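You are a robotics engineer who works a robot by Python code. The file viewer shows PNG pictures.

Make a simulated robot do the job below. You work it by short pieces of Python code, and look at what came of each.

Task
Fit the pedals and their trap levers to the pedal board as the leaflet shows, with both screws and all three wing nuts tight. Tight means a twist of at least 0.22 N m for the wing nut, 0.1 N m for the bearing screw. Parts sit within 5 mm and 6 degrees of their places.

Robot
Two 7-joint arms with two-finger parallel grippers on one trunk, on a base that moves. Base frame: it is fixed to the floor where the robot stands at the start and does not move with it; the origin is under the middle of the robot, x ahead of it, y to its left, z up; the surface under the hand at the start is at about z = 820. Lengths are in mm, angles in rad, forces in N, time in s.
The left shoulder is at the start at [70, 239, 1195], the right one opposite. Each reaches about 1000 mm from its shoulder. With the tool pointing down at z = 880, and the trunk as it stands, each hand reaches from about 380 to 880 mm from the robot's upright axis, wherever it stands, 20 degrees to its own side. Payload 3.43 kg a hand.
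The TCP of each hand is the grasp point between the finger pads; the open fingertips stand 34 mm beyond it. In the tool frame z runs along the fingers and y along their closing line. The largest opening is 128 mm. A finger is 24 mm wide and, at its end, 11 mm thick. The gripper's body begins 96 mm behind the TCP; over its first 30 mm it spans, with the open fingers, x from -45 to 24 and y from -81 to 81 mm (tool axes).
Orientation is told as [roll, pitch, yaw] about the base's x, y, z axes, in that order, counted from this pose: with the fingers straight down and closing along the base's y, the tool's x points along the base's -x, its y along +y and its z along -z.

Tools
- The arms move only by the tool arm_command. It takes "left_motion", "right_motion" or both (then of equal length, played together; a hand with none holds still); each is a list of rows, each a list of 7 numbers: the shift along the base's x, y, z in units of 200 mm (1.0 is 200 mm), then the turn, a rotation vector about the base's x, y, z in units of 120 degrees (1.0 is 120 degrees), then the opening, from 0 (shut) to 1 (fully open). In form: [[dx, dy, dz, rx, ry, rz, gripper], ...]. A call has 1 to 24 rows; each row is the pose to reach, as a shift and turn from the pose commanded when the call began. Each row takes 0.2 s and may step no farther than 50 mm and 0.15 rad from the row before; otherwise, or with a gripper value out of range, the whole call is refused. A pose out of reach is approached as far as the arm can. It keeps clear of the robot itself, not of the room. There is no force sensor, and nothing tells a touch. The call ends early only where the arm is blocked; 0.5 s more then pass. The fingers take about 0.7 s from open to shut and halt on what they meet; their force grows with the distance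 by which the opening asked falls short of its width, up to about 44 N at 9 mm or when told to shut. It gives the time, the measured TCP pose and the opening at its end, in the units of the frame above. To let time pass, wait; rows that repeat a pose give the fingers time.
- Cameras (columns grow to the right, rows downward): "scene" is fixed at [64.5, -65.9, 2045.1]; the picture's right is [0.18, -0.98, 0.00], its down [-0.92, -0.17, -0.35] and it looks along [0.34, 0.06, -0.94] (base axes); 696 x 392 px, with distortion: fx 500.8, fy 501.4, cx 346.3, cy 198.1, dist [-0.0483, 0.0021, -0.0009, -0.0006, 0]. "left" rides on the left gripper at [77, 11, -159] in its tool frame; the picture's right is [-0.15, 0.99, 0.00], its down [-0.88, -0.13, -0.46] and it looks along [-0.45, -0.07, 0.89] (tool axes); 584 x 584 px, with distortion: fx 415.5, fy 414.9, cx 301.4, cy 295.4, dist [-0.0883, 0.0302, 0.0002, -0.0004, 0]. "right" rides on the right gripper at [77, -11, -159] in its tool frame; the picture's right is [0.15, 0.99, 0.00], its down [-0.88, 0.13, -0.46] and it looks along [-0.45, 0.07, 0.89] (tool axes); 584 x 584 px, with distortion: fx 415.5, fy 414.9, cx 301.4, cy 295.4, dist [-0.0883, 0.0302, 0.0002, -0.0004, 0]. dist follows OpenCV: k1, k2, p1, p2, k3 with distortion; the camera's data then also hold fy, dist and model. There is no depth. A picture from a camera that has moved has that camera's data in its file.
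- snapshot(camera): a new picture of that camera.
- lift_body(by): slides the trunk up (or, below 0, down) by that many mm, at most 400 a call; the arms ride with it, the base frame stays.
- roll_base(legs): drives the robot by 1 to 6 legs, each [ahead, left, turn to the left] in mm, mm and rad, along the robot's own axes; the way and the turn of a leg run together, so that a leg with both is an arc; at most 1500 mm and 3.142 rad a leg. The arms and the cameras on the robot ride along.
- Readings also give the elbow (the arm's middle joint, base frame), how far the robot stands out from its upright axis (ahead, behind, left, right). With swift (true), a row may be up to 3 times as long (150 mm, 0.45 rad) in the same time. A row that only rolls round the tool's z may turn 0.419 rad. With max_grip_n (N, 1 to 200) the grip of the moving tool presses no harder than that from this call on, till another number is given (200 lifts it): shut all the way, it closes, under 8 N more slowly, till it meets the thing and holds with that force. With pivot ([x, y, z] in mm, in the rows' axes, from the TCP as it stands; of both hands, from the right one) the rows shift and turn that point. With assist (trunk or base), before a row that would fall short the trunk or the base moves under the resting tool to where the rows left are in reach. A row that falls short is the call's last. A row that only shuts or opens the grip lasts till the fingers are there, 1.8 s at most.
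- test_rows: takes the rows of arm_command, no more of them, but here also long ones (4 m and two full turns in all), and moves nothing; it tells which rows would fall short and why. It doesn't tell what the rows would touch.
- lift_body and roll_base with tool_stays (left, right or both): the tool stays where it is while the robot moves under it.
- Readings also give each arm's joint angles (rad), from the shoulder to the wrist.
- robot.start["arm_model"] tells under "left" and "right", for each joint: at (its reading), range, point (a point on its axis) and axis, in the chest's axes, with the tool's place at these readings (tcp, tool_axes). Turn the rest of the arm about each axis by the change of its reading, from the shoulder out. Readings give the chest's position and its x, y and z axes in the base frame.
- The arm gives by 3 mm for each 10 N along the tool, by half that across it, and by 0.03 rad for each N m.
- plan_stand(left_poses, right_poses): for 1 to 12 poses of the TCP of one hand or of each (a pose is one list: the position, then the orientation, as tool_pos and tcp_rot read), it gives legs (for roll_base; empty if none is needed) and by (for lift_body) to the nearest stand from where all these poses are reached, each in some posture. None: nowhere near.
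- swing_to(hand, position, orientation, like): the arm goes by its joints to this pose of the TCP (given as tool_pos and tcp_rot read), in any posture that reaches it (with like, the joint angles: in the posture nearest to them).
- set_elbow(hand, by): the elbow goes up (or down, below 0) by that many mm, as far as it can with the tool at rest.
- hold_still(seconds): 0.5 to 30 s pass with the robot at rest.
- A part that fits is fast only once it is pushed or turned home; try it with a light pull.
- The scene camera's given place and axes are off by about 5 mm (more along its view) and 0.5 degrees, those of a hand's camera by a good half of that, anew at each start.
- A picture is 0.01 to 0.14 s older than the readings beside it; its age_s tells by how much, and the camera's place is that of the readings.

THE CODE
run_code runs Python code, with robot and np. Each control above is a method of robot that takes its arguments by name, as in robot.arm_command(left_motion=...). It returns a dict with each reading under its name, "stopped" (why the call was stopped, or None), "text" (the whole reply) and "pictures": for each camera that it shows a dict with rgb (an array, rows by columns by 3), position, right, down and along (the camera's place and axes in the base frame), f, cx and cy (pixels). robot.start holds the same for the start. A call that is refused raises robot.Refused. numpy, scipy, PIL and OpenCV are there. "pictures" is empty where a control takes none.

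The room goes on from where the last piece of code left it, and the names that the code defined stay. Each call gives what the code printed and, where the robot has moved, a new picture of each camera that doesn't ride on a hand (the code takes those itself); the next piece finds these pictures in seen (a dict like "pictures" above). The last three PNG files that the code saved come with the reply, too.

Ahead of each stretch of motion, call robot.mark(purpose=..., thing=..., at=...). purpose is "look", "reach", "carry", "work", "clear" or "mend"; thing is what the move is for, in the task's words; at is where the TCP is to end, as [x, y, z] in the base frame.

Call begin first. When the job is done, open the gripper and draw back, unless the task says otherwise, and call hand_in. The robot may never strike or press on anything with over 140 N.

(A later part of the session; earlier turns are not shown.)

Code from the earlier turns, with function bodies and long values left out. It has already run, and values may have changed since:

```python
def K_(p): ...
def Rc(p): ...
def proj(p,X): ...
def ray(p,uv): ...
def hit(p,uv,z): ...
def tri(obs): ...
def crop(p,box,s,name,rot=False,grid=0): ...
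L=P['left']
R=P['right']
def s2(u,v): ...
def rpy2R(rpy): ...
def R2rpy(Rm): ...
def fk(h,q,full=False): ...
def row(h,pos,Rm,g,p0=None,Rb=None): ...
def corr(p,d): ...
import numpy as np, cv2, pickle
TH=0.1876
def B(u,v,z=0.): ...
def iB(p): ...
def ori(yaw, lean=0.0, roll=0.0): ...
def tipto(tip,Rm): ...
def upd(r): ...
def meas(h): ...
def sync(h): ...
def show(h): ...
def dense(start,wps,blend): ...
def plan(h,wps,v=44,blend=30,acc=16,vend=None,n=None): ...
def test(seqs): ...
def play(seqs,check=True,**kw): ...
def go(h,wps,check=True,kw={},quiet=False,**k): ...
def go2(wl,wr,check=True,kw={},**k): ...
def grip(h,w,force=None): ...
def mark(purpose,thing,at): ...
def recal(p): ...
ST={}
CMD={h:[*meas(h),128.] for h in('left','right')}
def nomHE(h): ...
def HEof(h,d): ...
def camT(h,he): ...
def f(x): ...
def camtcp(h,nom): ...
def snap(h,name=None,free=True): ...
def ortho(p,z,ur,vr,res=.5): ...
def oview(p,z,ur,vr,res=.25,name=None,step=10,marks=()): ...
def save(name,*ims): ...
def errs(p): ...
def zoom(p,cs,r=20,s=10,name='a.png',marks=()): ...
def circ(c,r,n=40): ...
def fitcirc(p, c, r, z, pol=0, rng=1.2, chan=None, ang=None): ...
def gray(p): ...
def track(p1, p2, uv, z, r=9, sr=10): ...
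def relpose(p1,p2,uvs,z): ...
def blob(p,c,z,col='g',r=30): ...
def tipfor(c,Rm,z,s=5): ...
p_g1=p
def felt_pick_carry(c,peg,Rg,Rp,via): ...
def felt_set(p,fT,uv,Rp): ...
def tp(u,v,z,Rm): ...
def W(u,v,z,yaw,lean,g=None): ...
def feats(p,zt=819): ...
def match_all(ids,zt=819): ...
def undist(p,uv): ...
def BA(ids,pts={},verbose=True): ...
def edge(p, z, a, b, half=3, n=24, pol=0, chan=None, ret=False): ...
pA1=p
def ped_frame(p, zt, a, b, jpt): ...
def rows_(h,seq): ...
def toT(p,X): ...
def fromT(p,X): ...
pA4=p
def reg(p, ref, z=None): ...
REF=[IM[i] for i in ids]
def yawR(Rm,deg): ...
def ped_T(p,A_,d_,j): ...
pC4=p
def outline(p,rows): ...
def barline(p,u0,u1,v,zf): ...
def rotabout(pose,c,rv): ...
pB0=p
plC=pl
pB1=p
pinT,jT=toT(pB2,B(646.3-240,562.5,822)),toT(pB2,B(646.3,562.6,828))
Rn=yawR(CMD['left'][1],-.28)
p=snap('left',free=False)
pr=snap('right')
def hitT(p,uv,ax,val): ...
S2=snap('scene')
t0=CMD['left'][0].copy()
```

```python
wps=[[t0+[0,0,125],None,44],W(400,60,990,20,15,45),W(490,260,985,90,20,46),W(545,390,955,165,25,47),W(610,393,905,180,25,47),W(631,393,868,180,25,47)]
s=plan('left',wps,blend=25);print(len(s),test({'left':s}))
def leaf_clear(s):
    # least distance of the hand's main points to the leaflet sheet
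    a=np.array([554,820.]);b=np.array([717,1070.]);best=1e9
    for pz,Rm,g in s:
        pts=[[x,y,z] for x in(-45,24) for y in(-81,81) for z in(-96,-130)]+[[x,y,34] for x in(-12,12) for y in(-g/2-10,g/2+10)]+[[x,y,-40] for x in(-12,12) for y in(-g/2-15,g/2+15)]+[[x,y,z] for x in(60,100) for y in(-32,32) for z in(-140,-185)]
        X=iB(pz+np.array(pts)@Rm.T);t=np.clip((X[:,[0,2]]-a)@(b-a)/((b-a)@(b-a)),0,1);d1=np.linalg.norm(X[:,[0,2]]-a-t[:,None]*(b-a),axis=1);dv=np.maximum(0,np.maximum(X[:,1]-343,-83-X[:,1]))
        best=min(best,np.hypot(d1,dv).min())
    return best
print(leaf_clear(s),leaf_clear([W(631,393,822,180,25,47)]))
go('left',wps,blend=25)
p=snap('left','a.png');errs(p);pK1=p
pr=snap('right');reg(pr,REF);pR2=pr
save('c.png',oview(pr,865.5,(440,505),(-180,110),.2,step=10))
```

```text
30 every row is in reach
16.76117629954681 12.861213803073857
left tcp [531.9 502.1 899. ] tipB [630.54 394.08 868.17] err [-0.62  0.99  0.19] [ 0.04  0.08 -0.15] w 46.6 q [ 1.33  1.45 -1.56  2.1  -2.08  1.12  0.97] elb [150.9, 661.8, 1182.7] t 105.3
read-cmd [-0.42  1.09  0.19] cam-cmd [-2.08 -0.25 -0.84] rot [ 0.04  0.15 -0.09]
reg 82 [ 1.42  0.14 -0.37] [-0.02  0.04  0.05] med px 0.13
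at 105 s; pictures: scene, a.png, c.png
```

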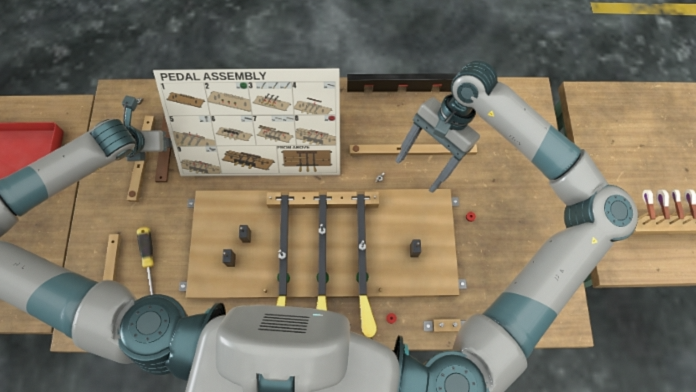

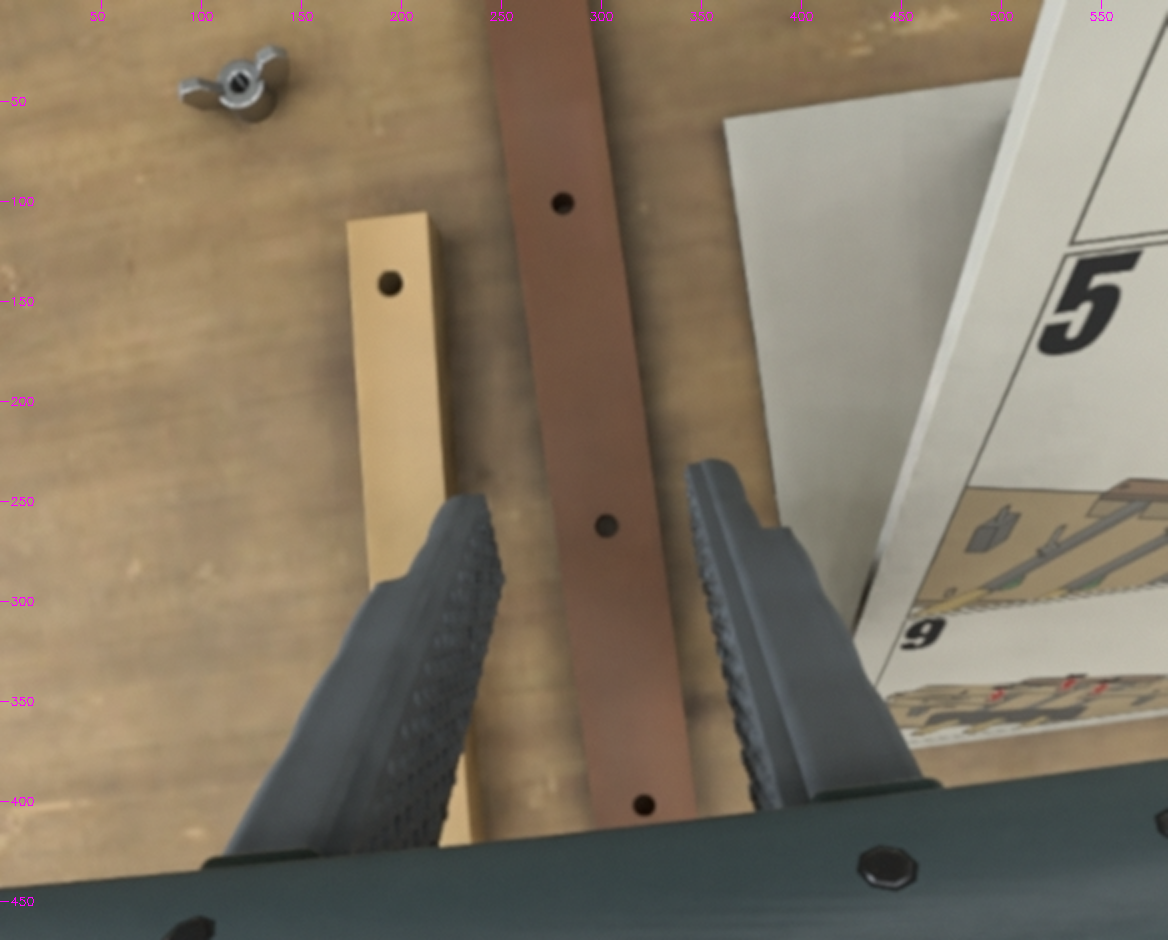

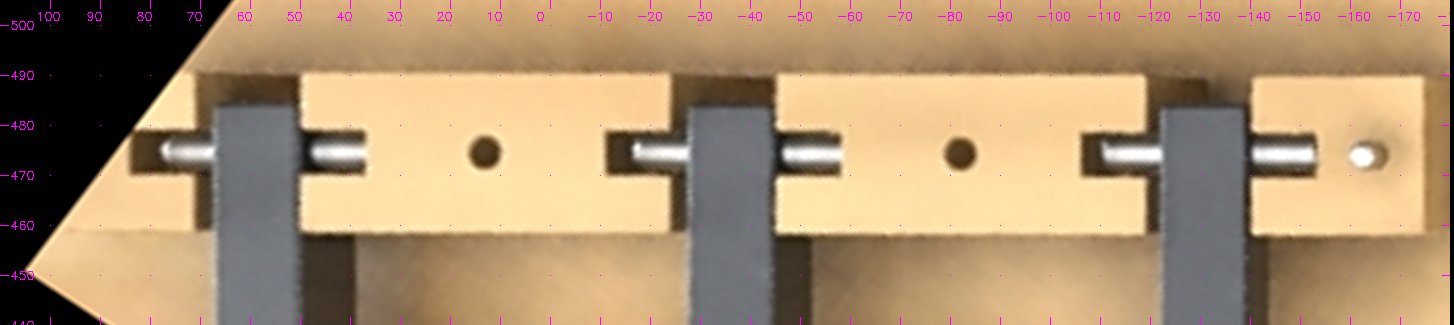

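```python
def holes(p,z,uvs,r=3.4):
    out=[]
    for uv in uvs:
        c=fitcirc(p,hit(p,uv,z),r,z,pol=1,rng=1.5);out.append(c[0]);print(iB(c[0]),round(c[1],2),round(c[2],2))
    return np.array(out)
H=iB(holes(pK1,826,[s2(643,805),s2(606,525),s2(563,203)]));d=H[2]-H[0];yw=180+np.degrees(np.arctan2(d[1],d[0]));print(yw)
go('left',[W(H[1,0]+1,H[1,1],845,yw,25,46),W(H[1,0]+1,H[1,1],821.5,yw,25,44)],v=20,blend=10)
grip('left',0,200)
p=snap('left','a.png',free=False);errs(p);pK2=p
H2=holes(p,826,proj(p,[B(*h) for h in H[1:]]))
```

```text
[548.79 392.51 826.  ] 3.16 0.1
[631.24 392.31 826.  ] 3.35 0.05
[726.13 392.07 826.  ] 3.24 0.11
179.8586769492316
left tcp [535.3 502.6 855.9] tipB [634.06 393.93 825.11] err [1.44 1.91 3.59] [ 0.02 -0.09  0.08] w 43.9 q [ 1.25  1.42 -1.59  2.06 -2.17  1.03  1.01] elb [160.4, 657.1, 1171.8] t 106.4
left tcp [534.9 502.6 856. ] tipB [633.64 394.04 825.2 ] err [1.04 1.91 3.69] [ 0.06 -0.03  0.11] w 29.2 q [ 1.25  1.42 -1.59  2.06 -2.17  1.03  1.02] elb [159.9, 658.6, 1168.0] t 107.3
read-cmd [1.38 1.68 3.69] cam-cmd [-0.18 -0.18  2.32] rot [-0.01 -0.06  0.09]
[632.65 393.38 826.  ] 3.43 0.03
[727.63 393.02 826.  ] 3.25 0.02
at 107 s; pictures: scene, a.png
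```

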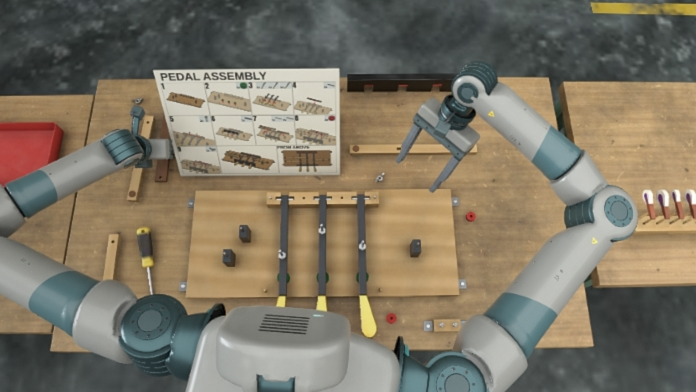

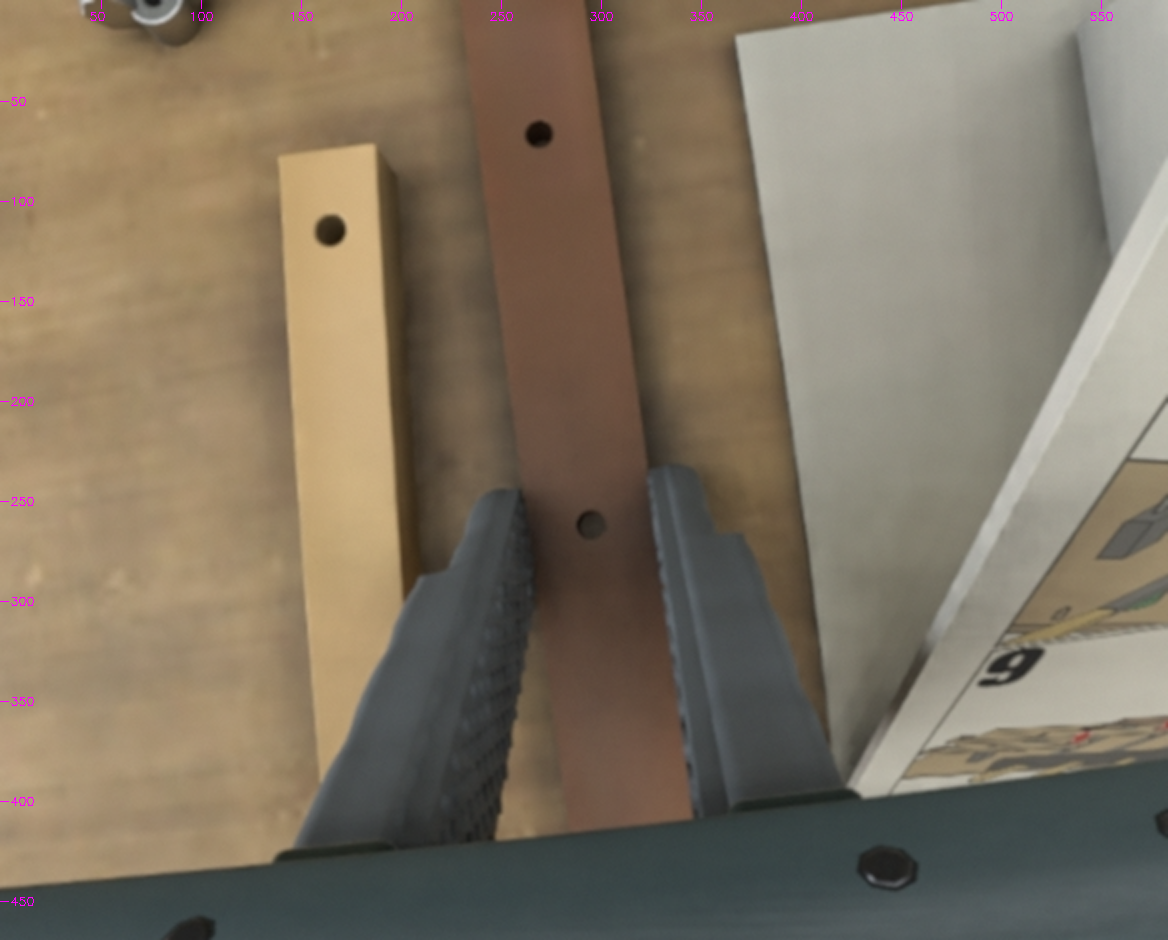

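```python
def leaf_d(X):
    a=np.array([554,820.]);b=np.array([717,1070.]);X=iB(X);t=np.clip((X[:,[0,2]]-a)@(b-a)/((b-a)@(b-a)),0,1);d1=np.linalg.norm(X[:,[0,2]]-a-t[:,None]*(b-a),axis=1);dv=np.maximum(0,np.maximum(X[:,1]-343,-83-X[:,1]));return np.hypot(d1,dv).min()
h1T,h2T=toT(pK2,H2[0]),toT(pK2,H2[1]);dT=(h2T-h1T)/np.linalg.norm(h2T-h1T);print(h1T,h2T,dT)
capT=np.array([h1T+dT*a+[0,y,0] for a in np.linspace(-92,187,15) for y in(-16,16)])
for nm,o in {'Lpin':[(L,s2(405,111)),(plC,s2(403,110))],'Rpin':[(R,s2(811,401)),(p_g1,s2(853,67)),(pR2,s2(733,391))],'h1':[(L,s2(250,179)),(pR2,s2(1045,158))],'h2':[(L,s2(85,252)),(pR2,s2(881,280))]}.items(): X,e=tri(o);print(nm,iB(X),e)
print(iB(hit(L,s2(405,111),878)))
Rk=ori(90,25);end=B(474.3,12.7,892)-Rk@h1T
t0=CMD['left'][0].copy()
wps=[[t0+B(-10,5,70),None,0],W(480,425,945,168,25,0),W(452,340,955,135,25,0),W(465,180,950,97,25,0),[end+[0,0,40],Rk,0],[end,Rk,0]]
s=plan('left',wps,v=40);print(len(s),test({'left':s}),leaf_clear(s),min(leaf_d(q[0]+capT@q[1].T) for q in s[2:]))
```

```text
[ 0.42 -0.3  32.56] [86.46 -0.03 72.8 ] [0.91 0.   0.42]
Lpin [ 519.74  152.08 1193.93] [0.23, 0.23]
Rpin [ 473.88 -165.13  872.99] [0.47, 0.64, 0.21]
h1 [474.48  12.31 865.8 ] [0.02, 0.02]
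h2 [473.97 -82.38 865.55] [0.06, 0.06]
[475.72  96.02 878.  ]
23 every row is in reach 35.491408846122916 2.716390486055507
at 107 s; pictures: scene
```

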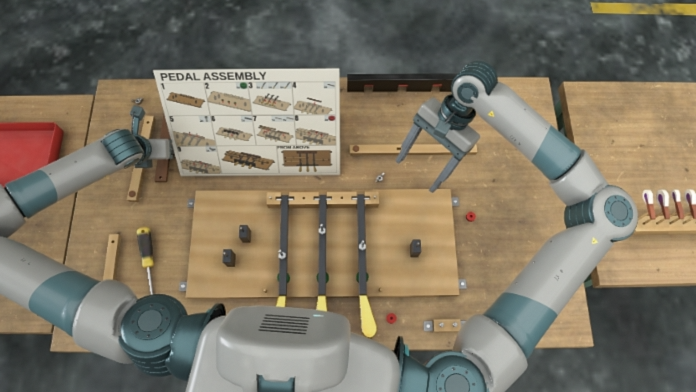

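```python
end=B(474.4,12.4,888)-Rk@h1T
wps=[[t0+B(-10,8,70),None,0],W(470,445,955,176,25,0),W(432,385,968,140,25,0),W(450,210,960,97,25,0),[end+[0,0,45],Rk,0],[end,Rk,0]]
s=plan('left',wps,v=40);t=test({'left':s});cl=min(leaf_d(q[0]+capT@q[1].T) for q in s[1:]);print(len(s),t,leaf_clear(s),cl)
if 'every' in t and cl>25:
    mark('carry','bearing cap',end-[0,0,13])
    go('left',wps,v=40)
    p=snap('left','a.png');errs(p);pK3=p;pr=snap('right','b.png');reg(p,REF);reg(pr,REF);print(iB(fromT(p,[h1T,h2T,h1T+177.5*dT,h1T-82.5*dT])))
```

```text
25 every row is in reach 36.18439722829659 21.467124962504045
at 107 s; pictures: scene
```

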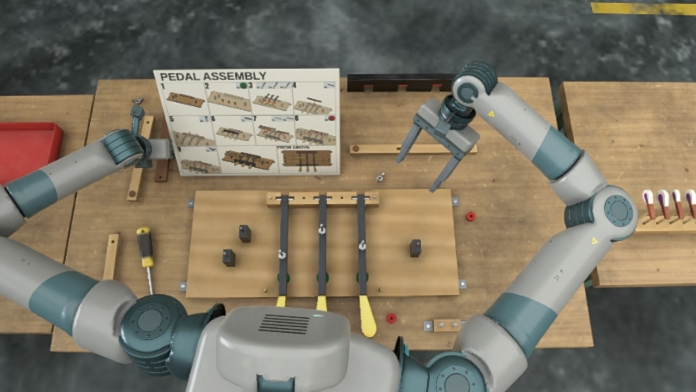

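```python
wps=[[t0+B(-10,8,70),None,0],W(462,450,960,178,25,0),W(422,390,975,140,25,0),W(445,210,963,97,25,0),[end+[0,0,45],Rk,0],[end,Rk,0]]
s=plan('left',wps,v=40);t=test({'left':s});cl=min(leaf_d(q[0]+capT@q[1].T) for q in s[1:]);print(len(s),t,leaf_clear(s),cl)
if 'every' in t and cl>25:
    mark('carry','bearing cap',end-[0,0,13])
    go('left',wps,v=40)
    p=snap('left','a.png');errs(p);pK3=p;pr=snap('right','b.png');reg(p,REF);reg(pr,REF);print(iB(fromT(p,[h1T,h2T,h1T+177.5*dT,h1T-82.5*dT])))
```

```text
26 every row is in reach 36.14450529913188 28.058279626127245
left tcp [460.6 112.2 919.8] tipB [473.37   9.88 889.02] err [-0.23 -2.3   2.47] [-0.17  0.07 -0.07] w 29.2 q [ 1.35  0.85 -1.5   2.32 -1.78  1.16  0.08] elb [370.9, 541.2, 1133.1] t 113.7
read-cmd [-0.65 -2.21  2.47] cam-cmd [-0.91 -2.61  1.39] rot [-0.17  0.1  -0.06]
reg 66 [ 0.67 -0.15  0.2 ] [-0.01 -0.02 -0.02] med px 0.16
reg 84 [ 1.58  0.05 -0.77] [0.04 0.02 0.07] med px 0.13
[[ 474.49   10.55  889.53]
 [ 474.07  -84.43  889.72]
 [ 473.71 -166.95  889.89]
 [ 474.85   93.05  889.37]]
at 114 s; pictures: scene, a.png, b.png
```

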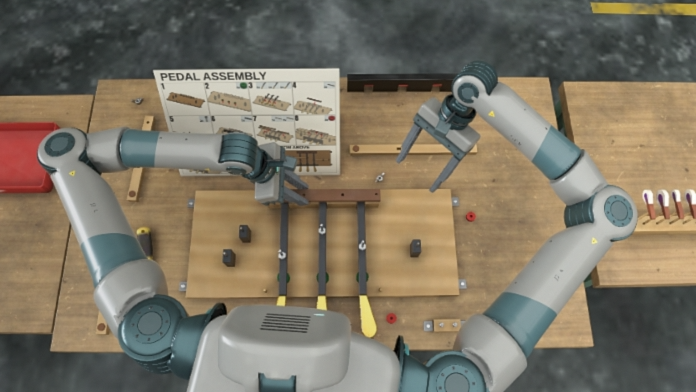

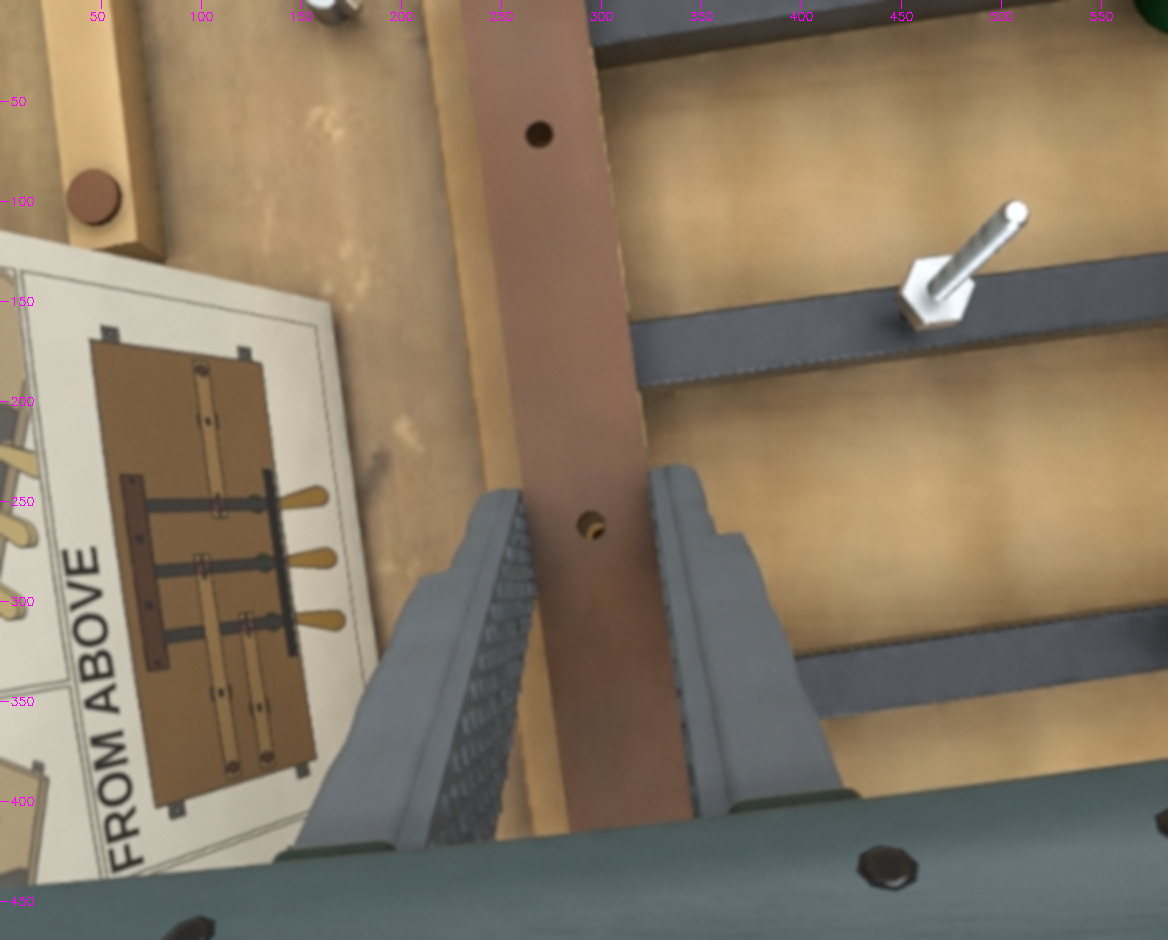

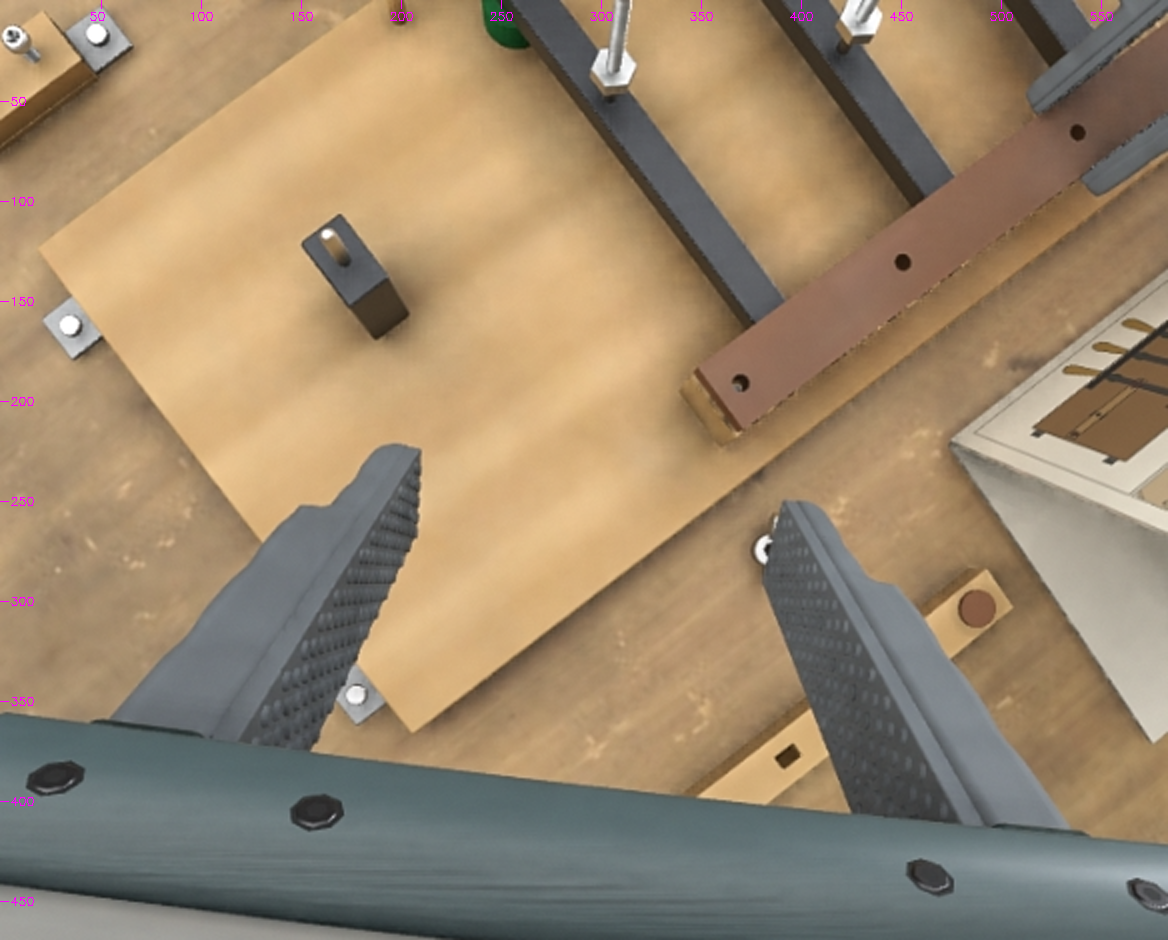

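```python
a=holes(pK3,889.6,[s2(591,525),s2(539,134)]);b=holes(pr,889.6,[s2(1077,132),s2(902,262),s2(740,382)])
for i in range(2): X,e=tri([(pK3,proj(pK3,a[i])[0]),(pr,proj(pr,b[i])[0])]);print(iB(X),e)
print('block holes');holes(pR2,865.5,[s2(1045,158),s2(881,280)]);
zoom(pR2,[s2(733,391)],r=12,s=20,name='a.png',marks=[proj(pR2,circ(B(474,-164.8,z),r)) for z,r in((865.5,3),(873.5,2))]);
```

```text
[474.46  10.59 889.6 ] 3.4 0.01
[474.06 -84.39 889.6 ] 3.25 0.01
[474.46  11.15 889.6 ] 3.36 0.07
[473.88 -83.94 889.6 ] 3.37 0.06
[ 473.42 -166.59  889.6 ] 3.41 0.05
[474.44  10.63 890.2 ] [0.03, 0.03]
[473.96 -84.17 890.01] [0.07, 0.07]
block holes
[474.56  13.09 865.5 ] 3.25 0.08
[474.25 -82.01 865.5 ] 3.19 0.03
at 114 s; pictures: a.png
```

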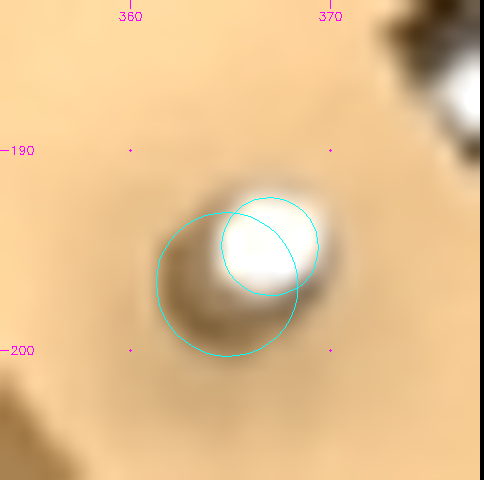

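```python
t0=CMD['left'][0].copy();Rn=yawR(CMD['left'][1],.16)
go('left',[[t0+B(.1,2.1,-3),Rn,0],[t0+B(.1,2.1,-17.5),Rn,0]],v=5,blend=1)
p=snap('left','a.png',free=False);errs(p);pK4=p;pr=snap('right');reg(p,REF);reg(pr,REF);print(iB(fromT(p,[h1T,h2T,h1T+177.5*dT,h1T-82.5*dT])))
X=[B(474.5,12.7,875.5),B(474.2,-82.3,875.5),B(474,-164.8,875.5)]
b=holes(pr,875.5,proj(pr,X[:2]));a=holes(p,875.5,proj(p,X[:2]))
for i in range(2): X_,e=tri([(p,proj(p,a[i])[0]),(pr,proj(pr,b[i])[0])]);print(iB(X_),e)
save('c.png',oview(pr,875.5,(440,505),(-180,110),.2,step=10))
```

```text
left tcp [461.3 114.7 906.2] tipB [474.57  12.14 875.45] err [ 0.98 -0.2   5.08] [-0.25 -0.1  -0.39] w 29.2 q [ 1.32  0.86 -1.51  2.31 -1.81  1.14  0.06] elb [362.2, 542.8, 1123.7] t 114.8
read-cmd [ 0.92 -0.38  5.08] cam-cmd [-0.97 -0.12  3.49] rot [-0.26  0.05 -0.31]
reg 61 [0.81 0.77 0.19] [-0.01 -0.04  0.01] med px 0.18
reg 87 [ 0.98 -0.33 -0.88] [-0.    0.03  0.03] med px 0.14
[[ 474.72   13.27  876.33]
 [ 474.22  -81.71  876.69]
 [ 473.79 -164.22  877.  ]
 [ 475.15   95.77  876.02]]
[474.81  13.71 875.5 ] 3.23 0.06
[474.32 -81.49 875.5 ] 3.32 0.08
[474.86  13.22 875.5 ] 3.37 0.01
[474.27 -82.17 875.5 ] 3.27 0.02
[474.82  13.26 876.04] [0.0, 0.0]
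[474.28 -81.83 876.11] [0.05, 0.05]
at 115 s; pictures: scene, a.png, c.png
```

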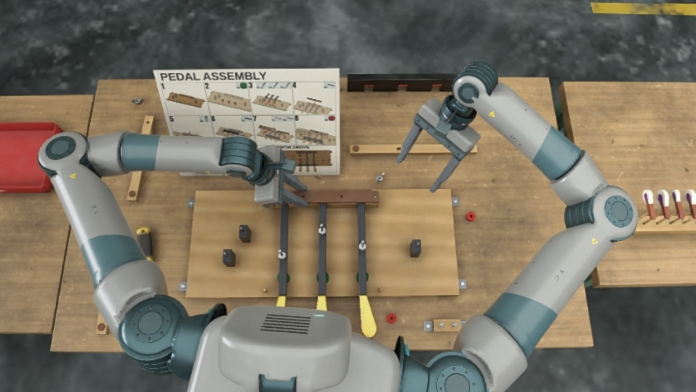

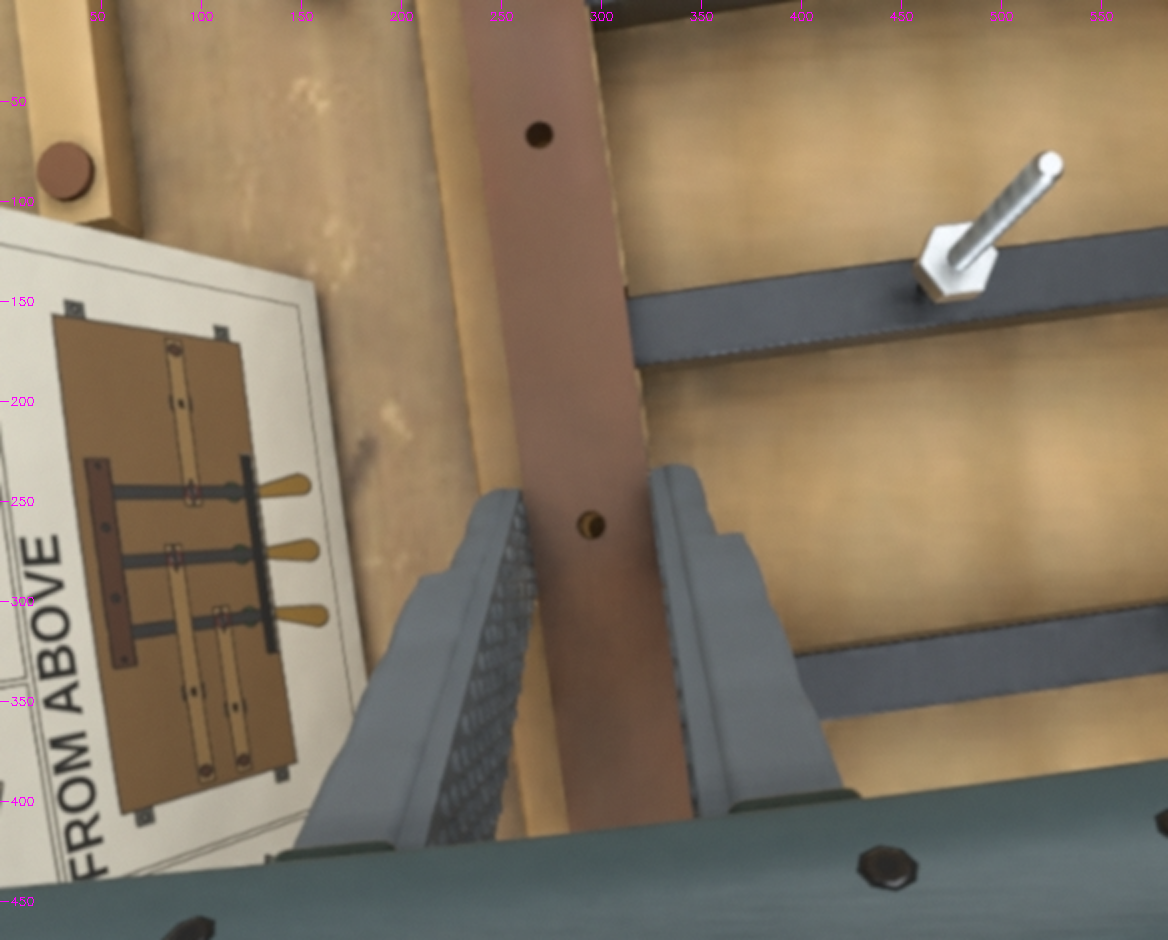

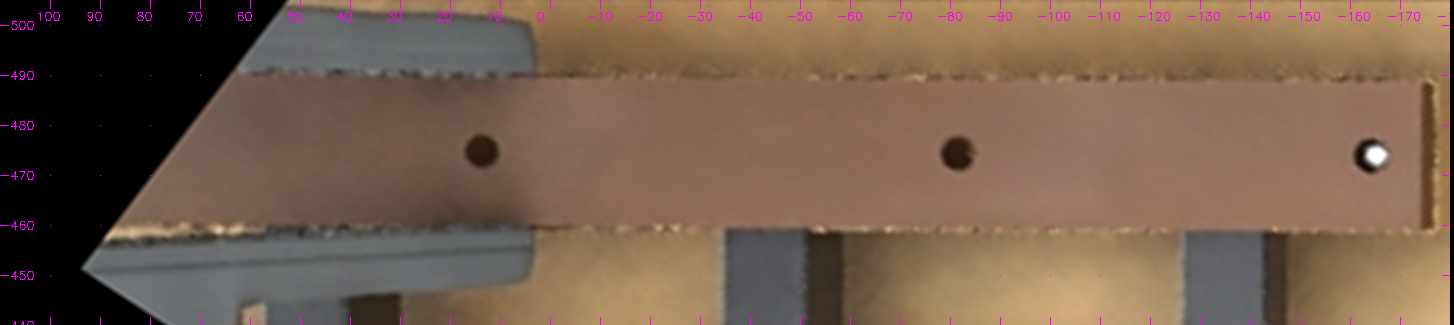

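```python
mark('clear','bearing cap',CMD['left'][0]+[0,0,180])
grip('left',52)
p=snap('left',free=False);errs(p);pr=snap('right');reg(p,REF);reg(pr,REF);pK5=p;pR3=pr
b=holes(pr,875.5,proj(pr,X[:2]));a=holes(p,875.5,proj(p,X[:2]));HOLE=[]
for i in range(2): X_,e=tri([(p,proj(p,a[i])[0]),(pr,proj(pr,b[i])[0])]);print(iB(X_),e);HOLE.append(X_)
S2=snap('scene')
for z in(850,860,870): print(iB(hit(pr,s2(13,39),z)),iB(hit(S2,(441.5,323),z)),iB(hit(S2,(455.5,323),z)))
def P6(w): return [float(a) for a in np.r_[w[0],R2rpy(w[1])]]
for yaw in(0,-45,-90,-135,-180):
    print(yaw,robot.plan_stand(right_poses=[P6(W(165,-320,855,yaw,0)),P6(W(165,-350,855,yaw,0)),P6(W(165,-320,910,yaw,0))])['text'].replace('\n',' '))
save('a.png',*zoom(pr,[(20,25)],r=30,s=10,name=None),*zoom(S2,[(448,325),(147,262)],r=44,s=7,name=None))
```

```text
left tcp [461.  115.8 900.8] tipB [474.58  13.59 869.91] err [ 0.68  0.9  -0.32] [0.29 0.11 0.25] w 52.4 q [ 1.32  0.86 -1.52  2.31 -1.82  1.15  0.08] elb [367.1, 541.7, 1123.5] t 115.5
read-cmd [ 0.83  0.75 -0.32] cam-cmd [-0.21  0.32 -0.26] rot [0.28 0.06 0.2 ]
reg 60 [ 0.43 -0.09  0.18] [ 0.   -0.02  0.01] med px 0.13
reg 81 [ 0.69  0.09 -1.  ] [-0.    0.05  0.03] med px 0.13
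[474.83  13.63 875.5 ] 3.28 0.11
[474.32 -81.57 875.5 ] 3.32 0.05
[474.87  13.   875.5 ] 3.41 0.04
[474.31 -82.21 875.5 ] 3.29 0.02
[474.83  13.04 876.19] [0.01, 0.01]
[474.3  -81.89 876.07] [0.03, 0.03]
[ 168.14 -312.99  850.  ] [ 166.33 -318.99  850.  ] [ 165.91 -352.02  850.  ]
[ 176.87 -311.7   860.  ] [ 165.34 -317.06  860.  ] [ 164.93 -349.82  860.  ]
[ 185.6  -310.41  870.  ] [ 164.35 -315.13  870.  ] [ 163.94 -347.61  870.  ]
0 legs: [[-150.0, 75.0, 0.0]] by: 0.0
-45 legs: [[-150.0, 75.0, 0.0]] by: 0.0
-90 legs: [[-150.0, 75.0, 0.0]] by: 0.0
-135 legs: [[-150.0, 75.0, 0.0]] by: 0.0
-180 legs: [[-150.0, 75.0, 0.0]] by: 0.0
at 116 s; pictures: scene, a.png
```

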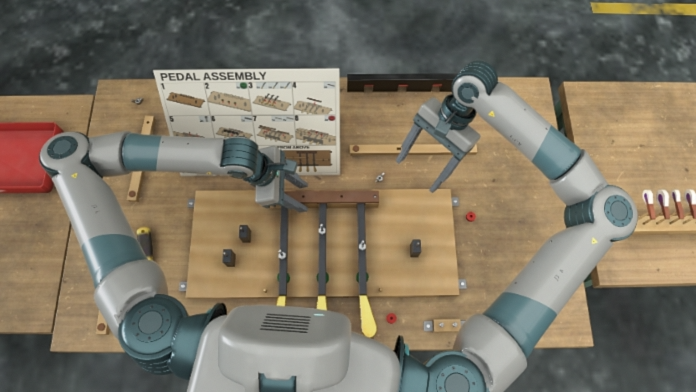

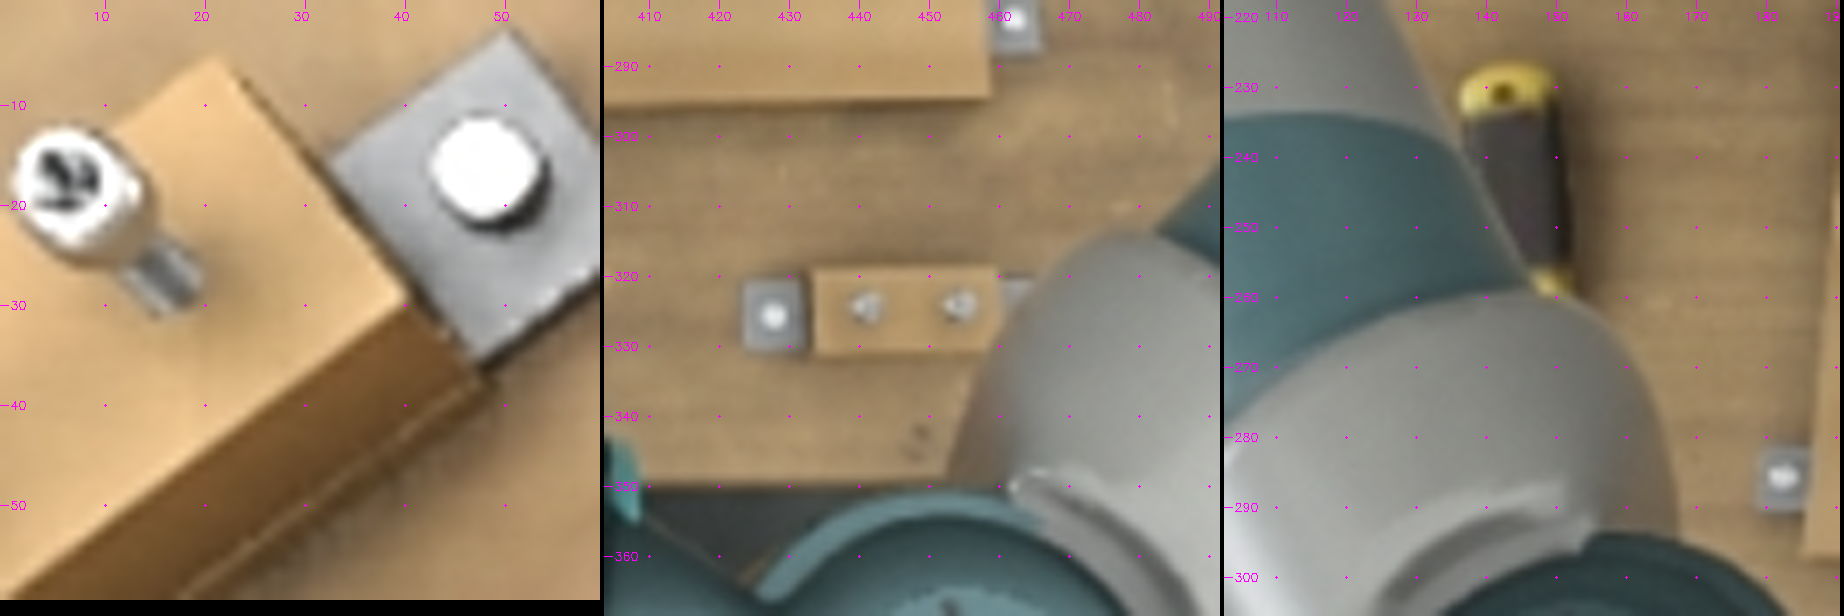

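```python
t0=CMD['left'][0].copy()
go('left',[[t0+B(0,5,60),None,52],[t0+B(0,60,125),None,52]])
def roll_to(u,v,th=TH,**kw):
    x,y,h=ST['robot x, y, heading'];d=B(u,v)[:2]-[x,y];dth=th-h;a=-(h+dth/2)
    l=np.array([[np.cos(a),-np.sin(a)],[np.sin(a),np.cos(a)]])@d/np.sinc(dth/2/np.pi)
    r=robot.roll_base(legs=[[float(l[0]),float(l[1]),float(dth)]],**kw);upd(r);print(r['text'])
    for h in('left','right'): sync(h)
    return r
mark('reach','bearing screw',B(168,-313,880))
roll_to(-180,-10);
```

```text
left tcp [ 451.4  173.6 1026.2] tipB [475.88  72.07 995.35] err [ 2.27 -0.25  0.08] [0.11 0.13 0.17] w 52.4 q [ 1.51  1.02 -1.36  2.36 -1.47  1.27 -0.03] elb [323.7, 589.1, 1191.3] t 117.3
time: 119.5
left_tool_pos: [241.7, 212.5, 1025.3]
left_tcp_rot: [0.003, 0.431, 1.952]
left_grip_width: 52.4
left_joint angles: [1.506, 1.019, -1.358, 2.361, -1.47, 1.274, -0.033]
left_elbow: [35.9, 593.7, 1194.0]
right_tool_pos: [381.9, -104.6, 1030.8]
right_tcp_rot: [0.002, 0.434, -0.412]
right_grip_width: 89.6
right_joint angles: [1.471, 0.7, -1.302, 1.77, -1.173, 1.728, -1.405]
right_elbow: [332.4, -445.7, 1175.0]
trunk travel left (down, up): [-683.0, 257.0]
robot x, y, heading: [-170.1, -45.3, 0.187]
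stands out: [676.0, 299.0, 662.0, 571.0]
chest position: [-163.3, -41.6, 1203.5]
chest axes: [[0.9824, 0.1865, -0.0044], [-0.1865, 0.9824, -0.0004], [0.0043, 0.0012, 1.0]]
at 120 s; pictures: scene
```

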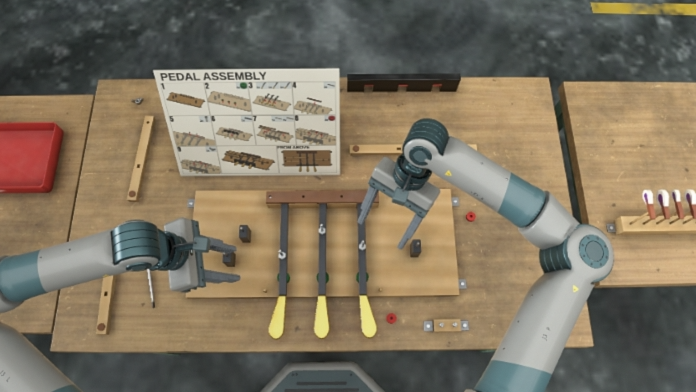

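```python
pr=snap('right','a.png');pl=snap('left','b.png');errs(pr);errs(pl)
REF=REF+[pC4,pR3,pK5,pA4]
reg(pr,REF);reg(pl,REF);pR4=pr;pL4=pl
print(iB(fitcirc(pr,B(474.3,-82),3.3,876,pol=1,rng=2)[0]))
```

```text
read-cmd [0. 0. 0.] cam-cmd [ 2.03 -1.91  0.08] rot [-0.05 -0.05  0.02]
read-cmd [0. 0. 0.] cam-cmd [-1.39 -1.19  0.42] rot [-0.01  0.07  0.03]
reg 112 [ 0.48 -0.28 -0.14] [-0.01 -0.01  0.04] med px 0.13
reg 78 [ 0.83 -0.   -0.91] [ 0.11  0.01 -0.  ] med px 0.3
[472.4  -83.59 876.  ]
at 120 s; pictures: a.png, b.png
```

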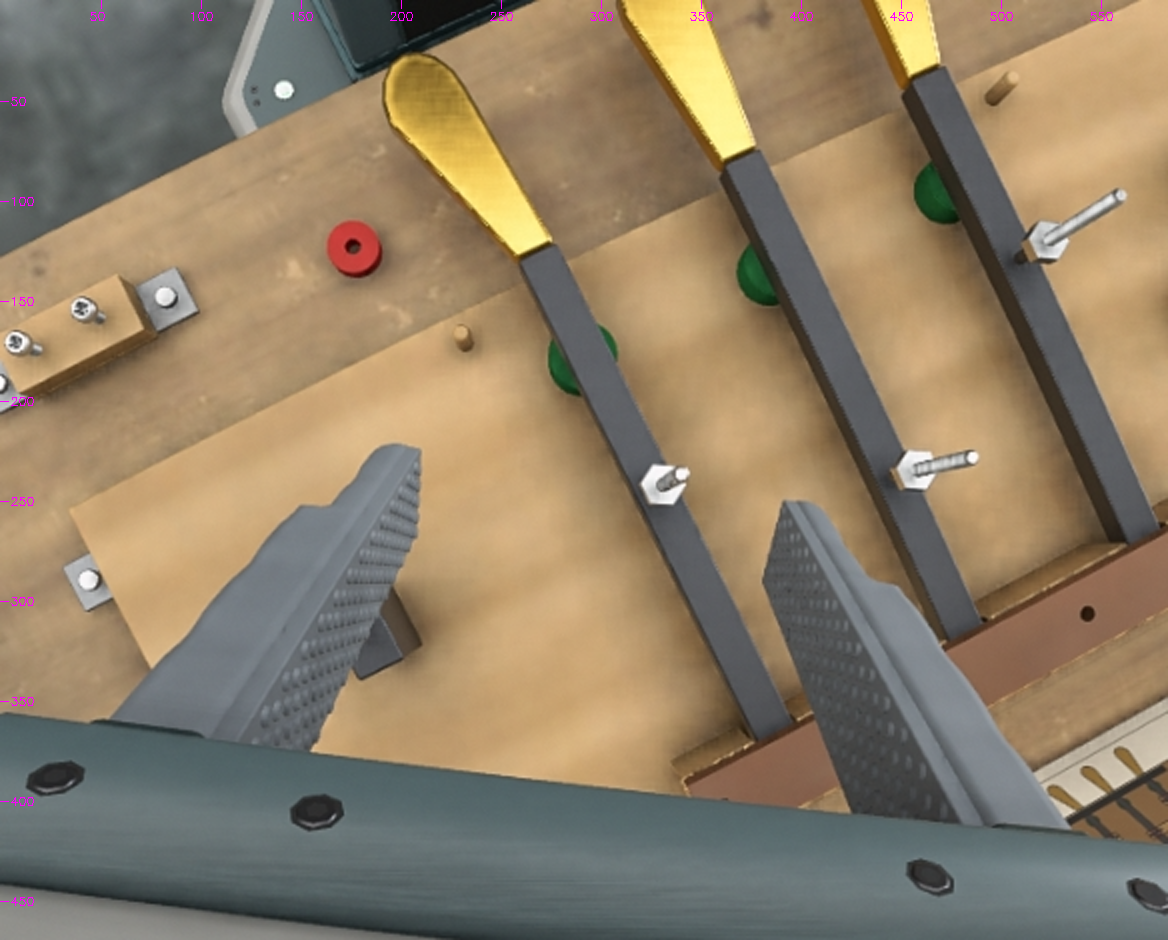

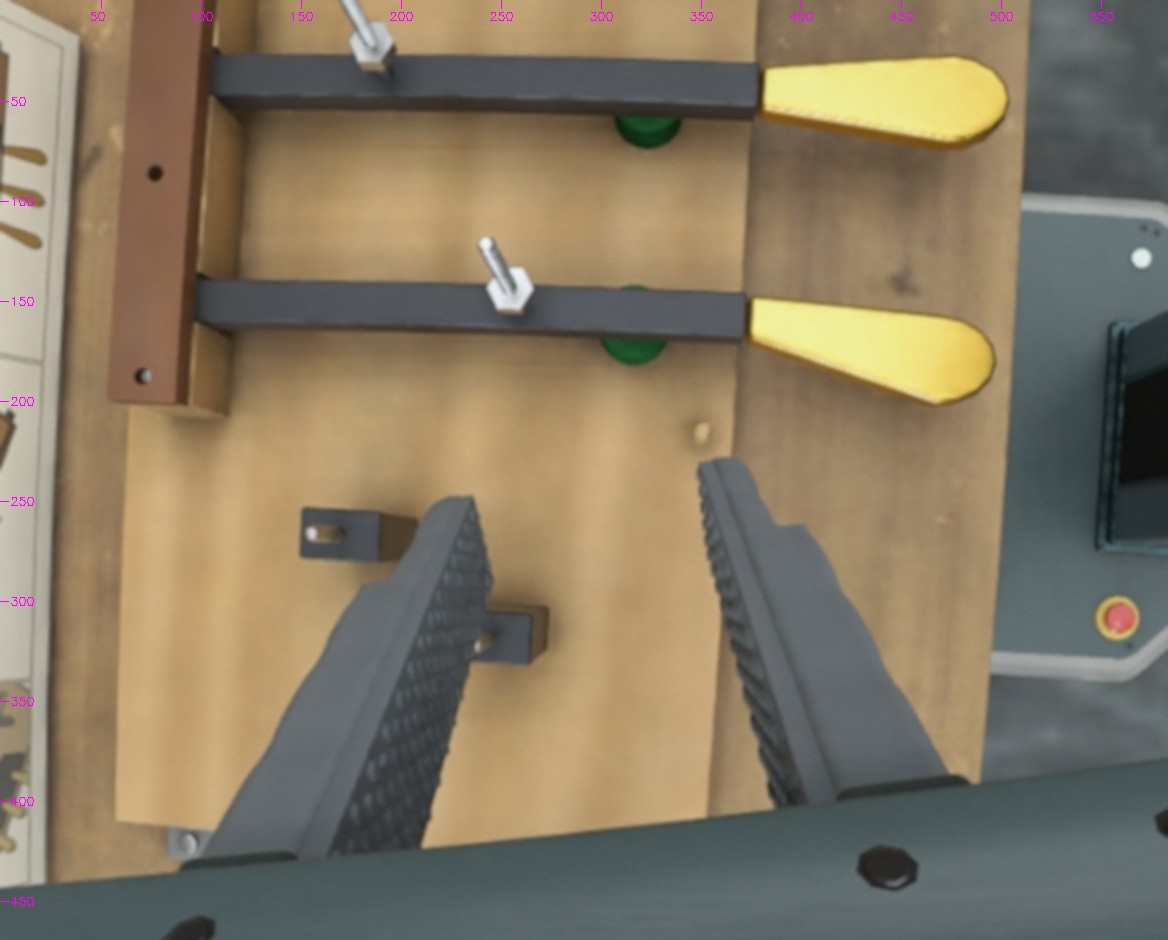

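```python
X_,e=tri([(pR3,s2(14,38)),(pR4,s2(83,308))]);print(iB(X_),e);z=X_[2]
s1=iB(hit(pR4,s2(83,308),851));s2_=iB(hit(pR4,s2(17,342),851));print(s1,s2_)
go('right',[W(230,-280,960,-50,8,40),W(s1[0],s1[1],915,-60,0,30),W(s1[0],s1[1],875,-60,0,28)],blend=20)
p=snap('right','a.png');errs(p);reg(p,REF);pS1=p
zoom(p,[proj(p,B(*s1))[0]],r=50,s=9,name='b.png');
```

```text
[ 161.89 -313.41  843.12] [0.17, 0.17]
[ 165.79 -310.73  851.  ] [ 165.77 -342.39  851.  ]
Traceback (most recent call last):
  File "code62", line 4, in <module>
    go('right',[W(230,-280,960,-50,8,40),W(s1[0],s1[1],915,-60,0,30),W(s1[0],s1[1],875,-60,0,28)],blend=20)
    ~~^^^^^^^^^^^^^^^^^^^^^^^^^^^^^^^^^^^^^^^^^^^^^^^^^^^^^^^^^^^^^^^^^^^^^^^^^^^^^^^^^^^^^^^^^^^^^^^^^^^^^
RuntimeError: right hand would fall short: row 7, 8, 9 (row 7: joint 4 at its end (1 is at the shoulder); short by 35.0 mm and 0.087 rad; the last pose is in reach with the trunk moved by 100.0 mm; with assist the robot looks for a place from which the rows are in reach)
at 120 s; pictures: scene
```

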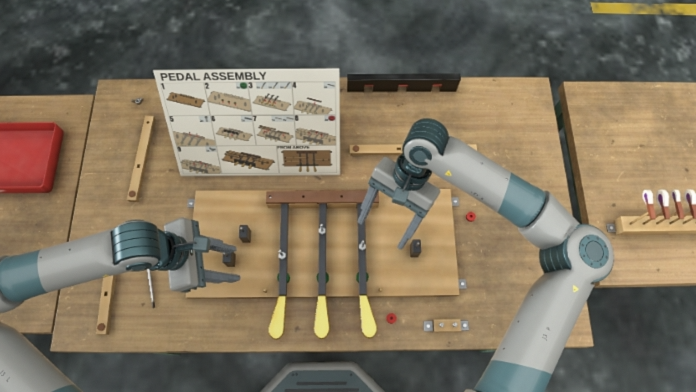

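```python
def lift(by,**kw):
    r=robot.lift_body(by=by,**kw);upd(r)
    for h in('left','right'): sync(h)
    print(r['chest position'],r['stopped']);return r
lift(130)
s1=iB(hit(pR4,s2(83,308),843));s2_=iB(hit(pR4,s2(17,342),843));print(s1,s2_)
go('right',[W(235,-290,950,-52,8,40),W(s1[0]+15,s1[1],895,-60,0,30),W(s1[0],s1[1],866,-60,0,28)],blend=20)
p=snap('right','a.png');errs(p);reg(p,REF);pS1=p
zoom(p,[proj(p,B(*s1))[0]],r=50,s=9,name='b.png');
```

```text
[-164.6, -40.0, 1336.1] None
[ 161.71 -313.61  843.  ] [ 161.69 -345.98  843.  ]
right tcp [ 218.7 -280.1  901.3] tipB [ 162.61 -316.02  867.3 ] err [ 1.34 -2.15  1.3 ] [-0.08  0.01 -0.19] w 28.2 q [ 0.93  1.16 -1.57  2.44 -2.2   1.4  -0.75] elb [175.0, -608.4, 1216.1] t 124.6
read-cmd [ 0.92 -2.36  1.3 ] cam-cmd [-0.67 -1.95 -0.2 ] rot [-0.06 -0.03 -0.24]
reg 67 [-0.08  0.06  0.62] [ 0.   -0.01  0.06] med px 0.25
at 125 s; pictures: scene, a.png, b.png
```

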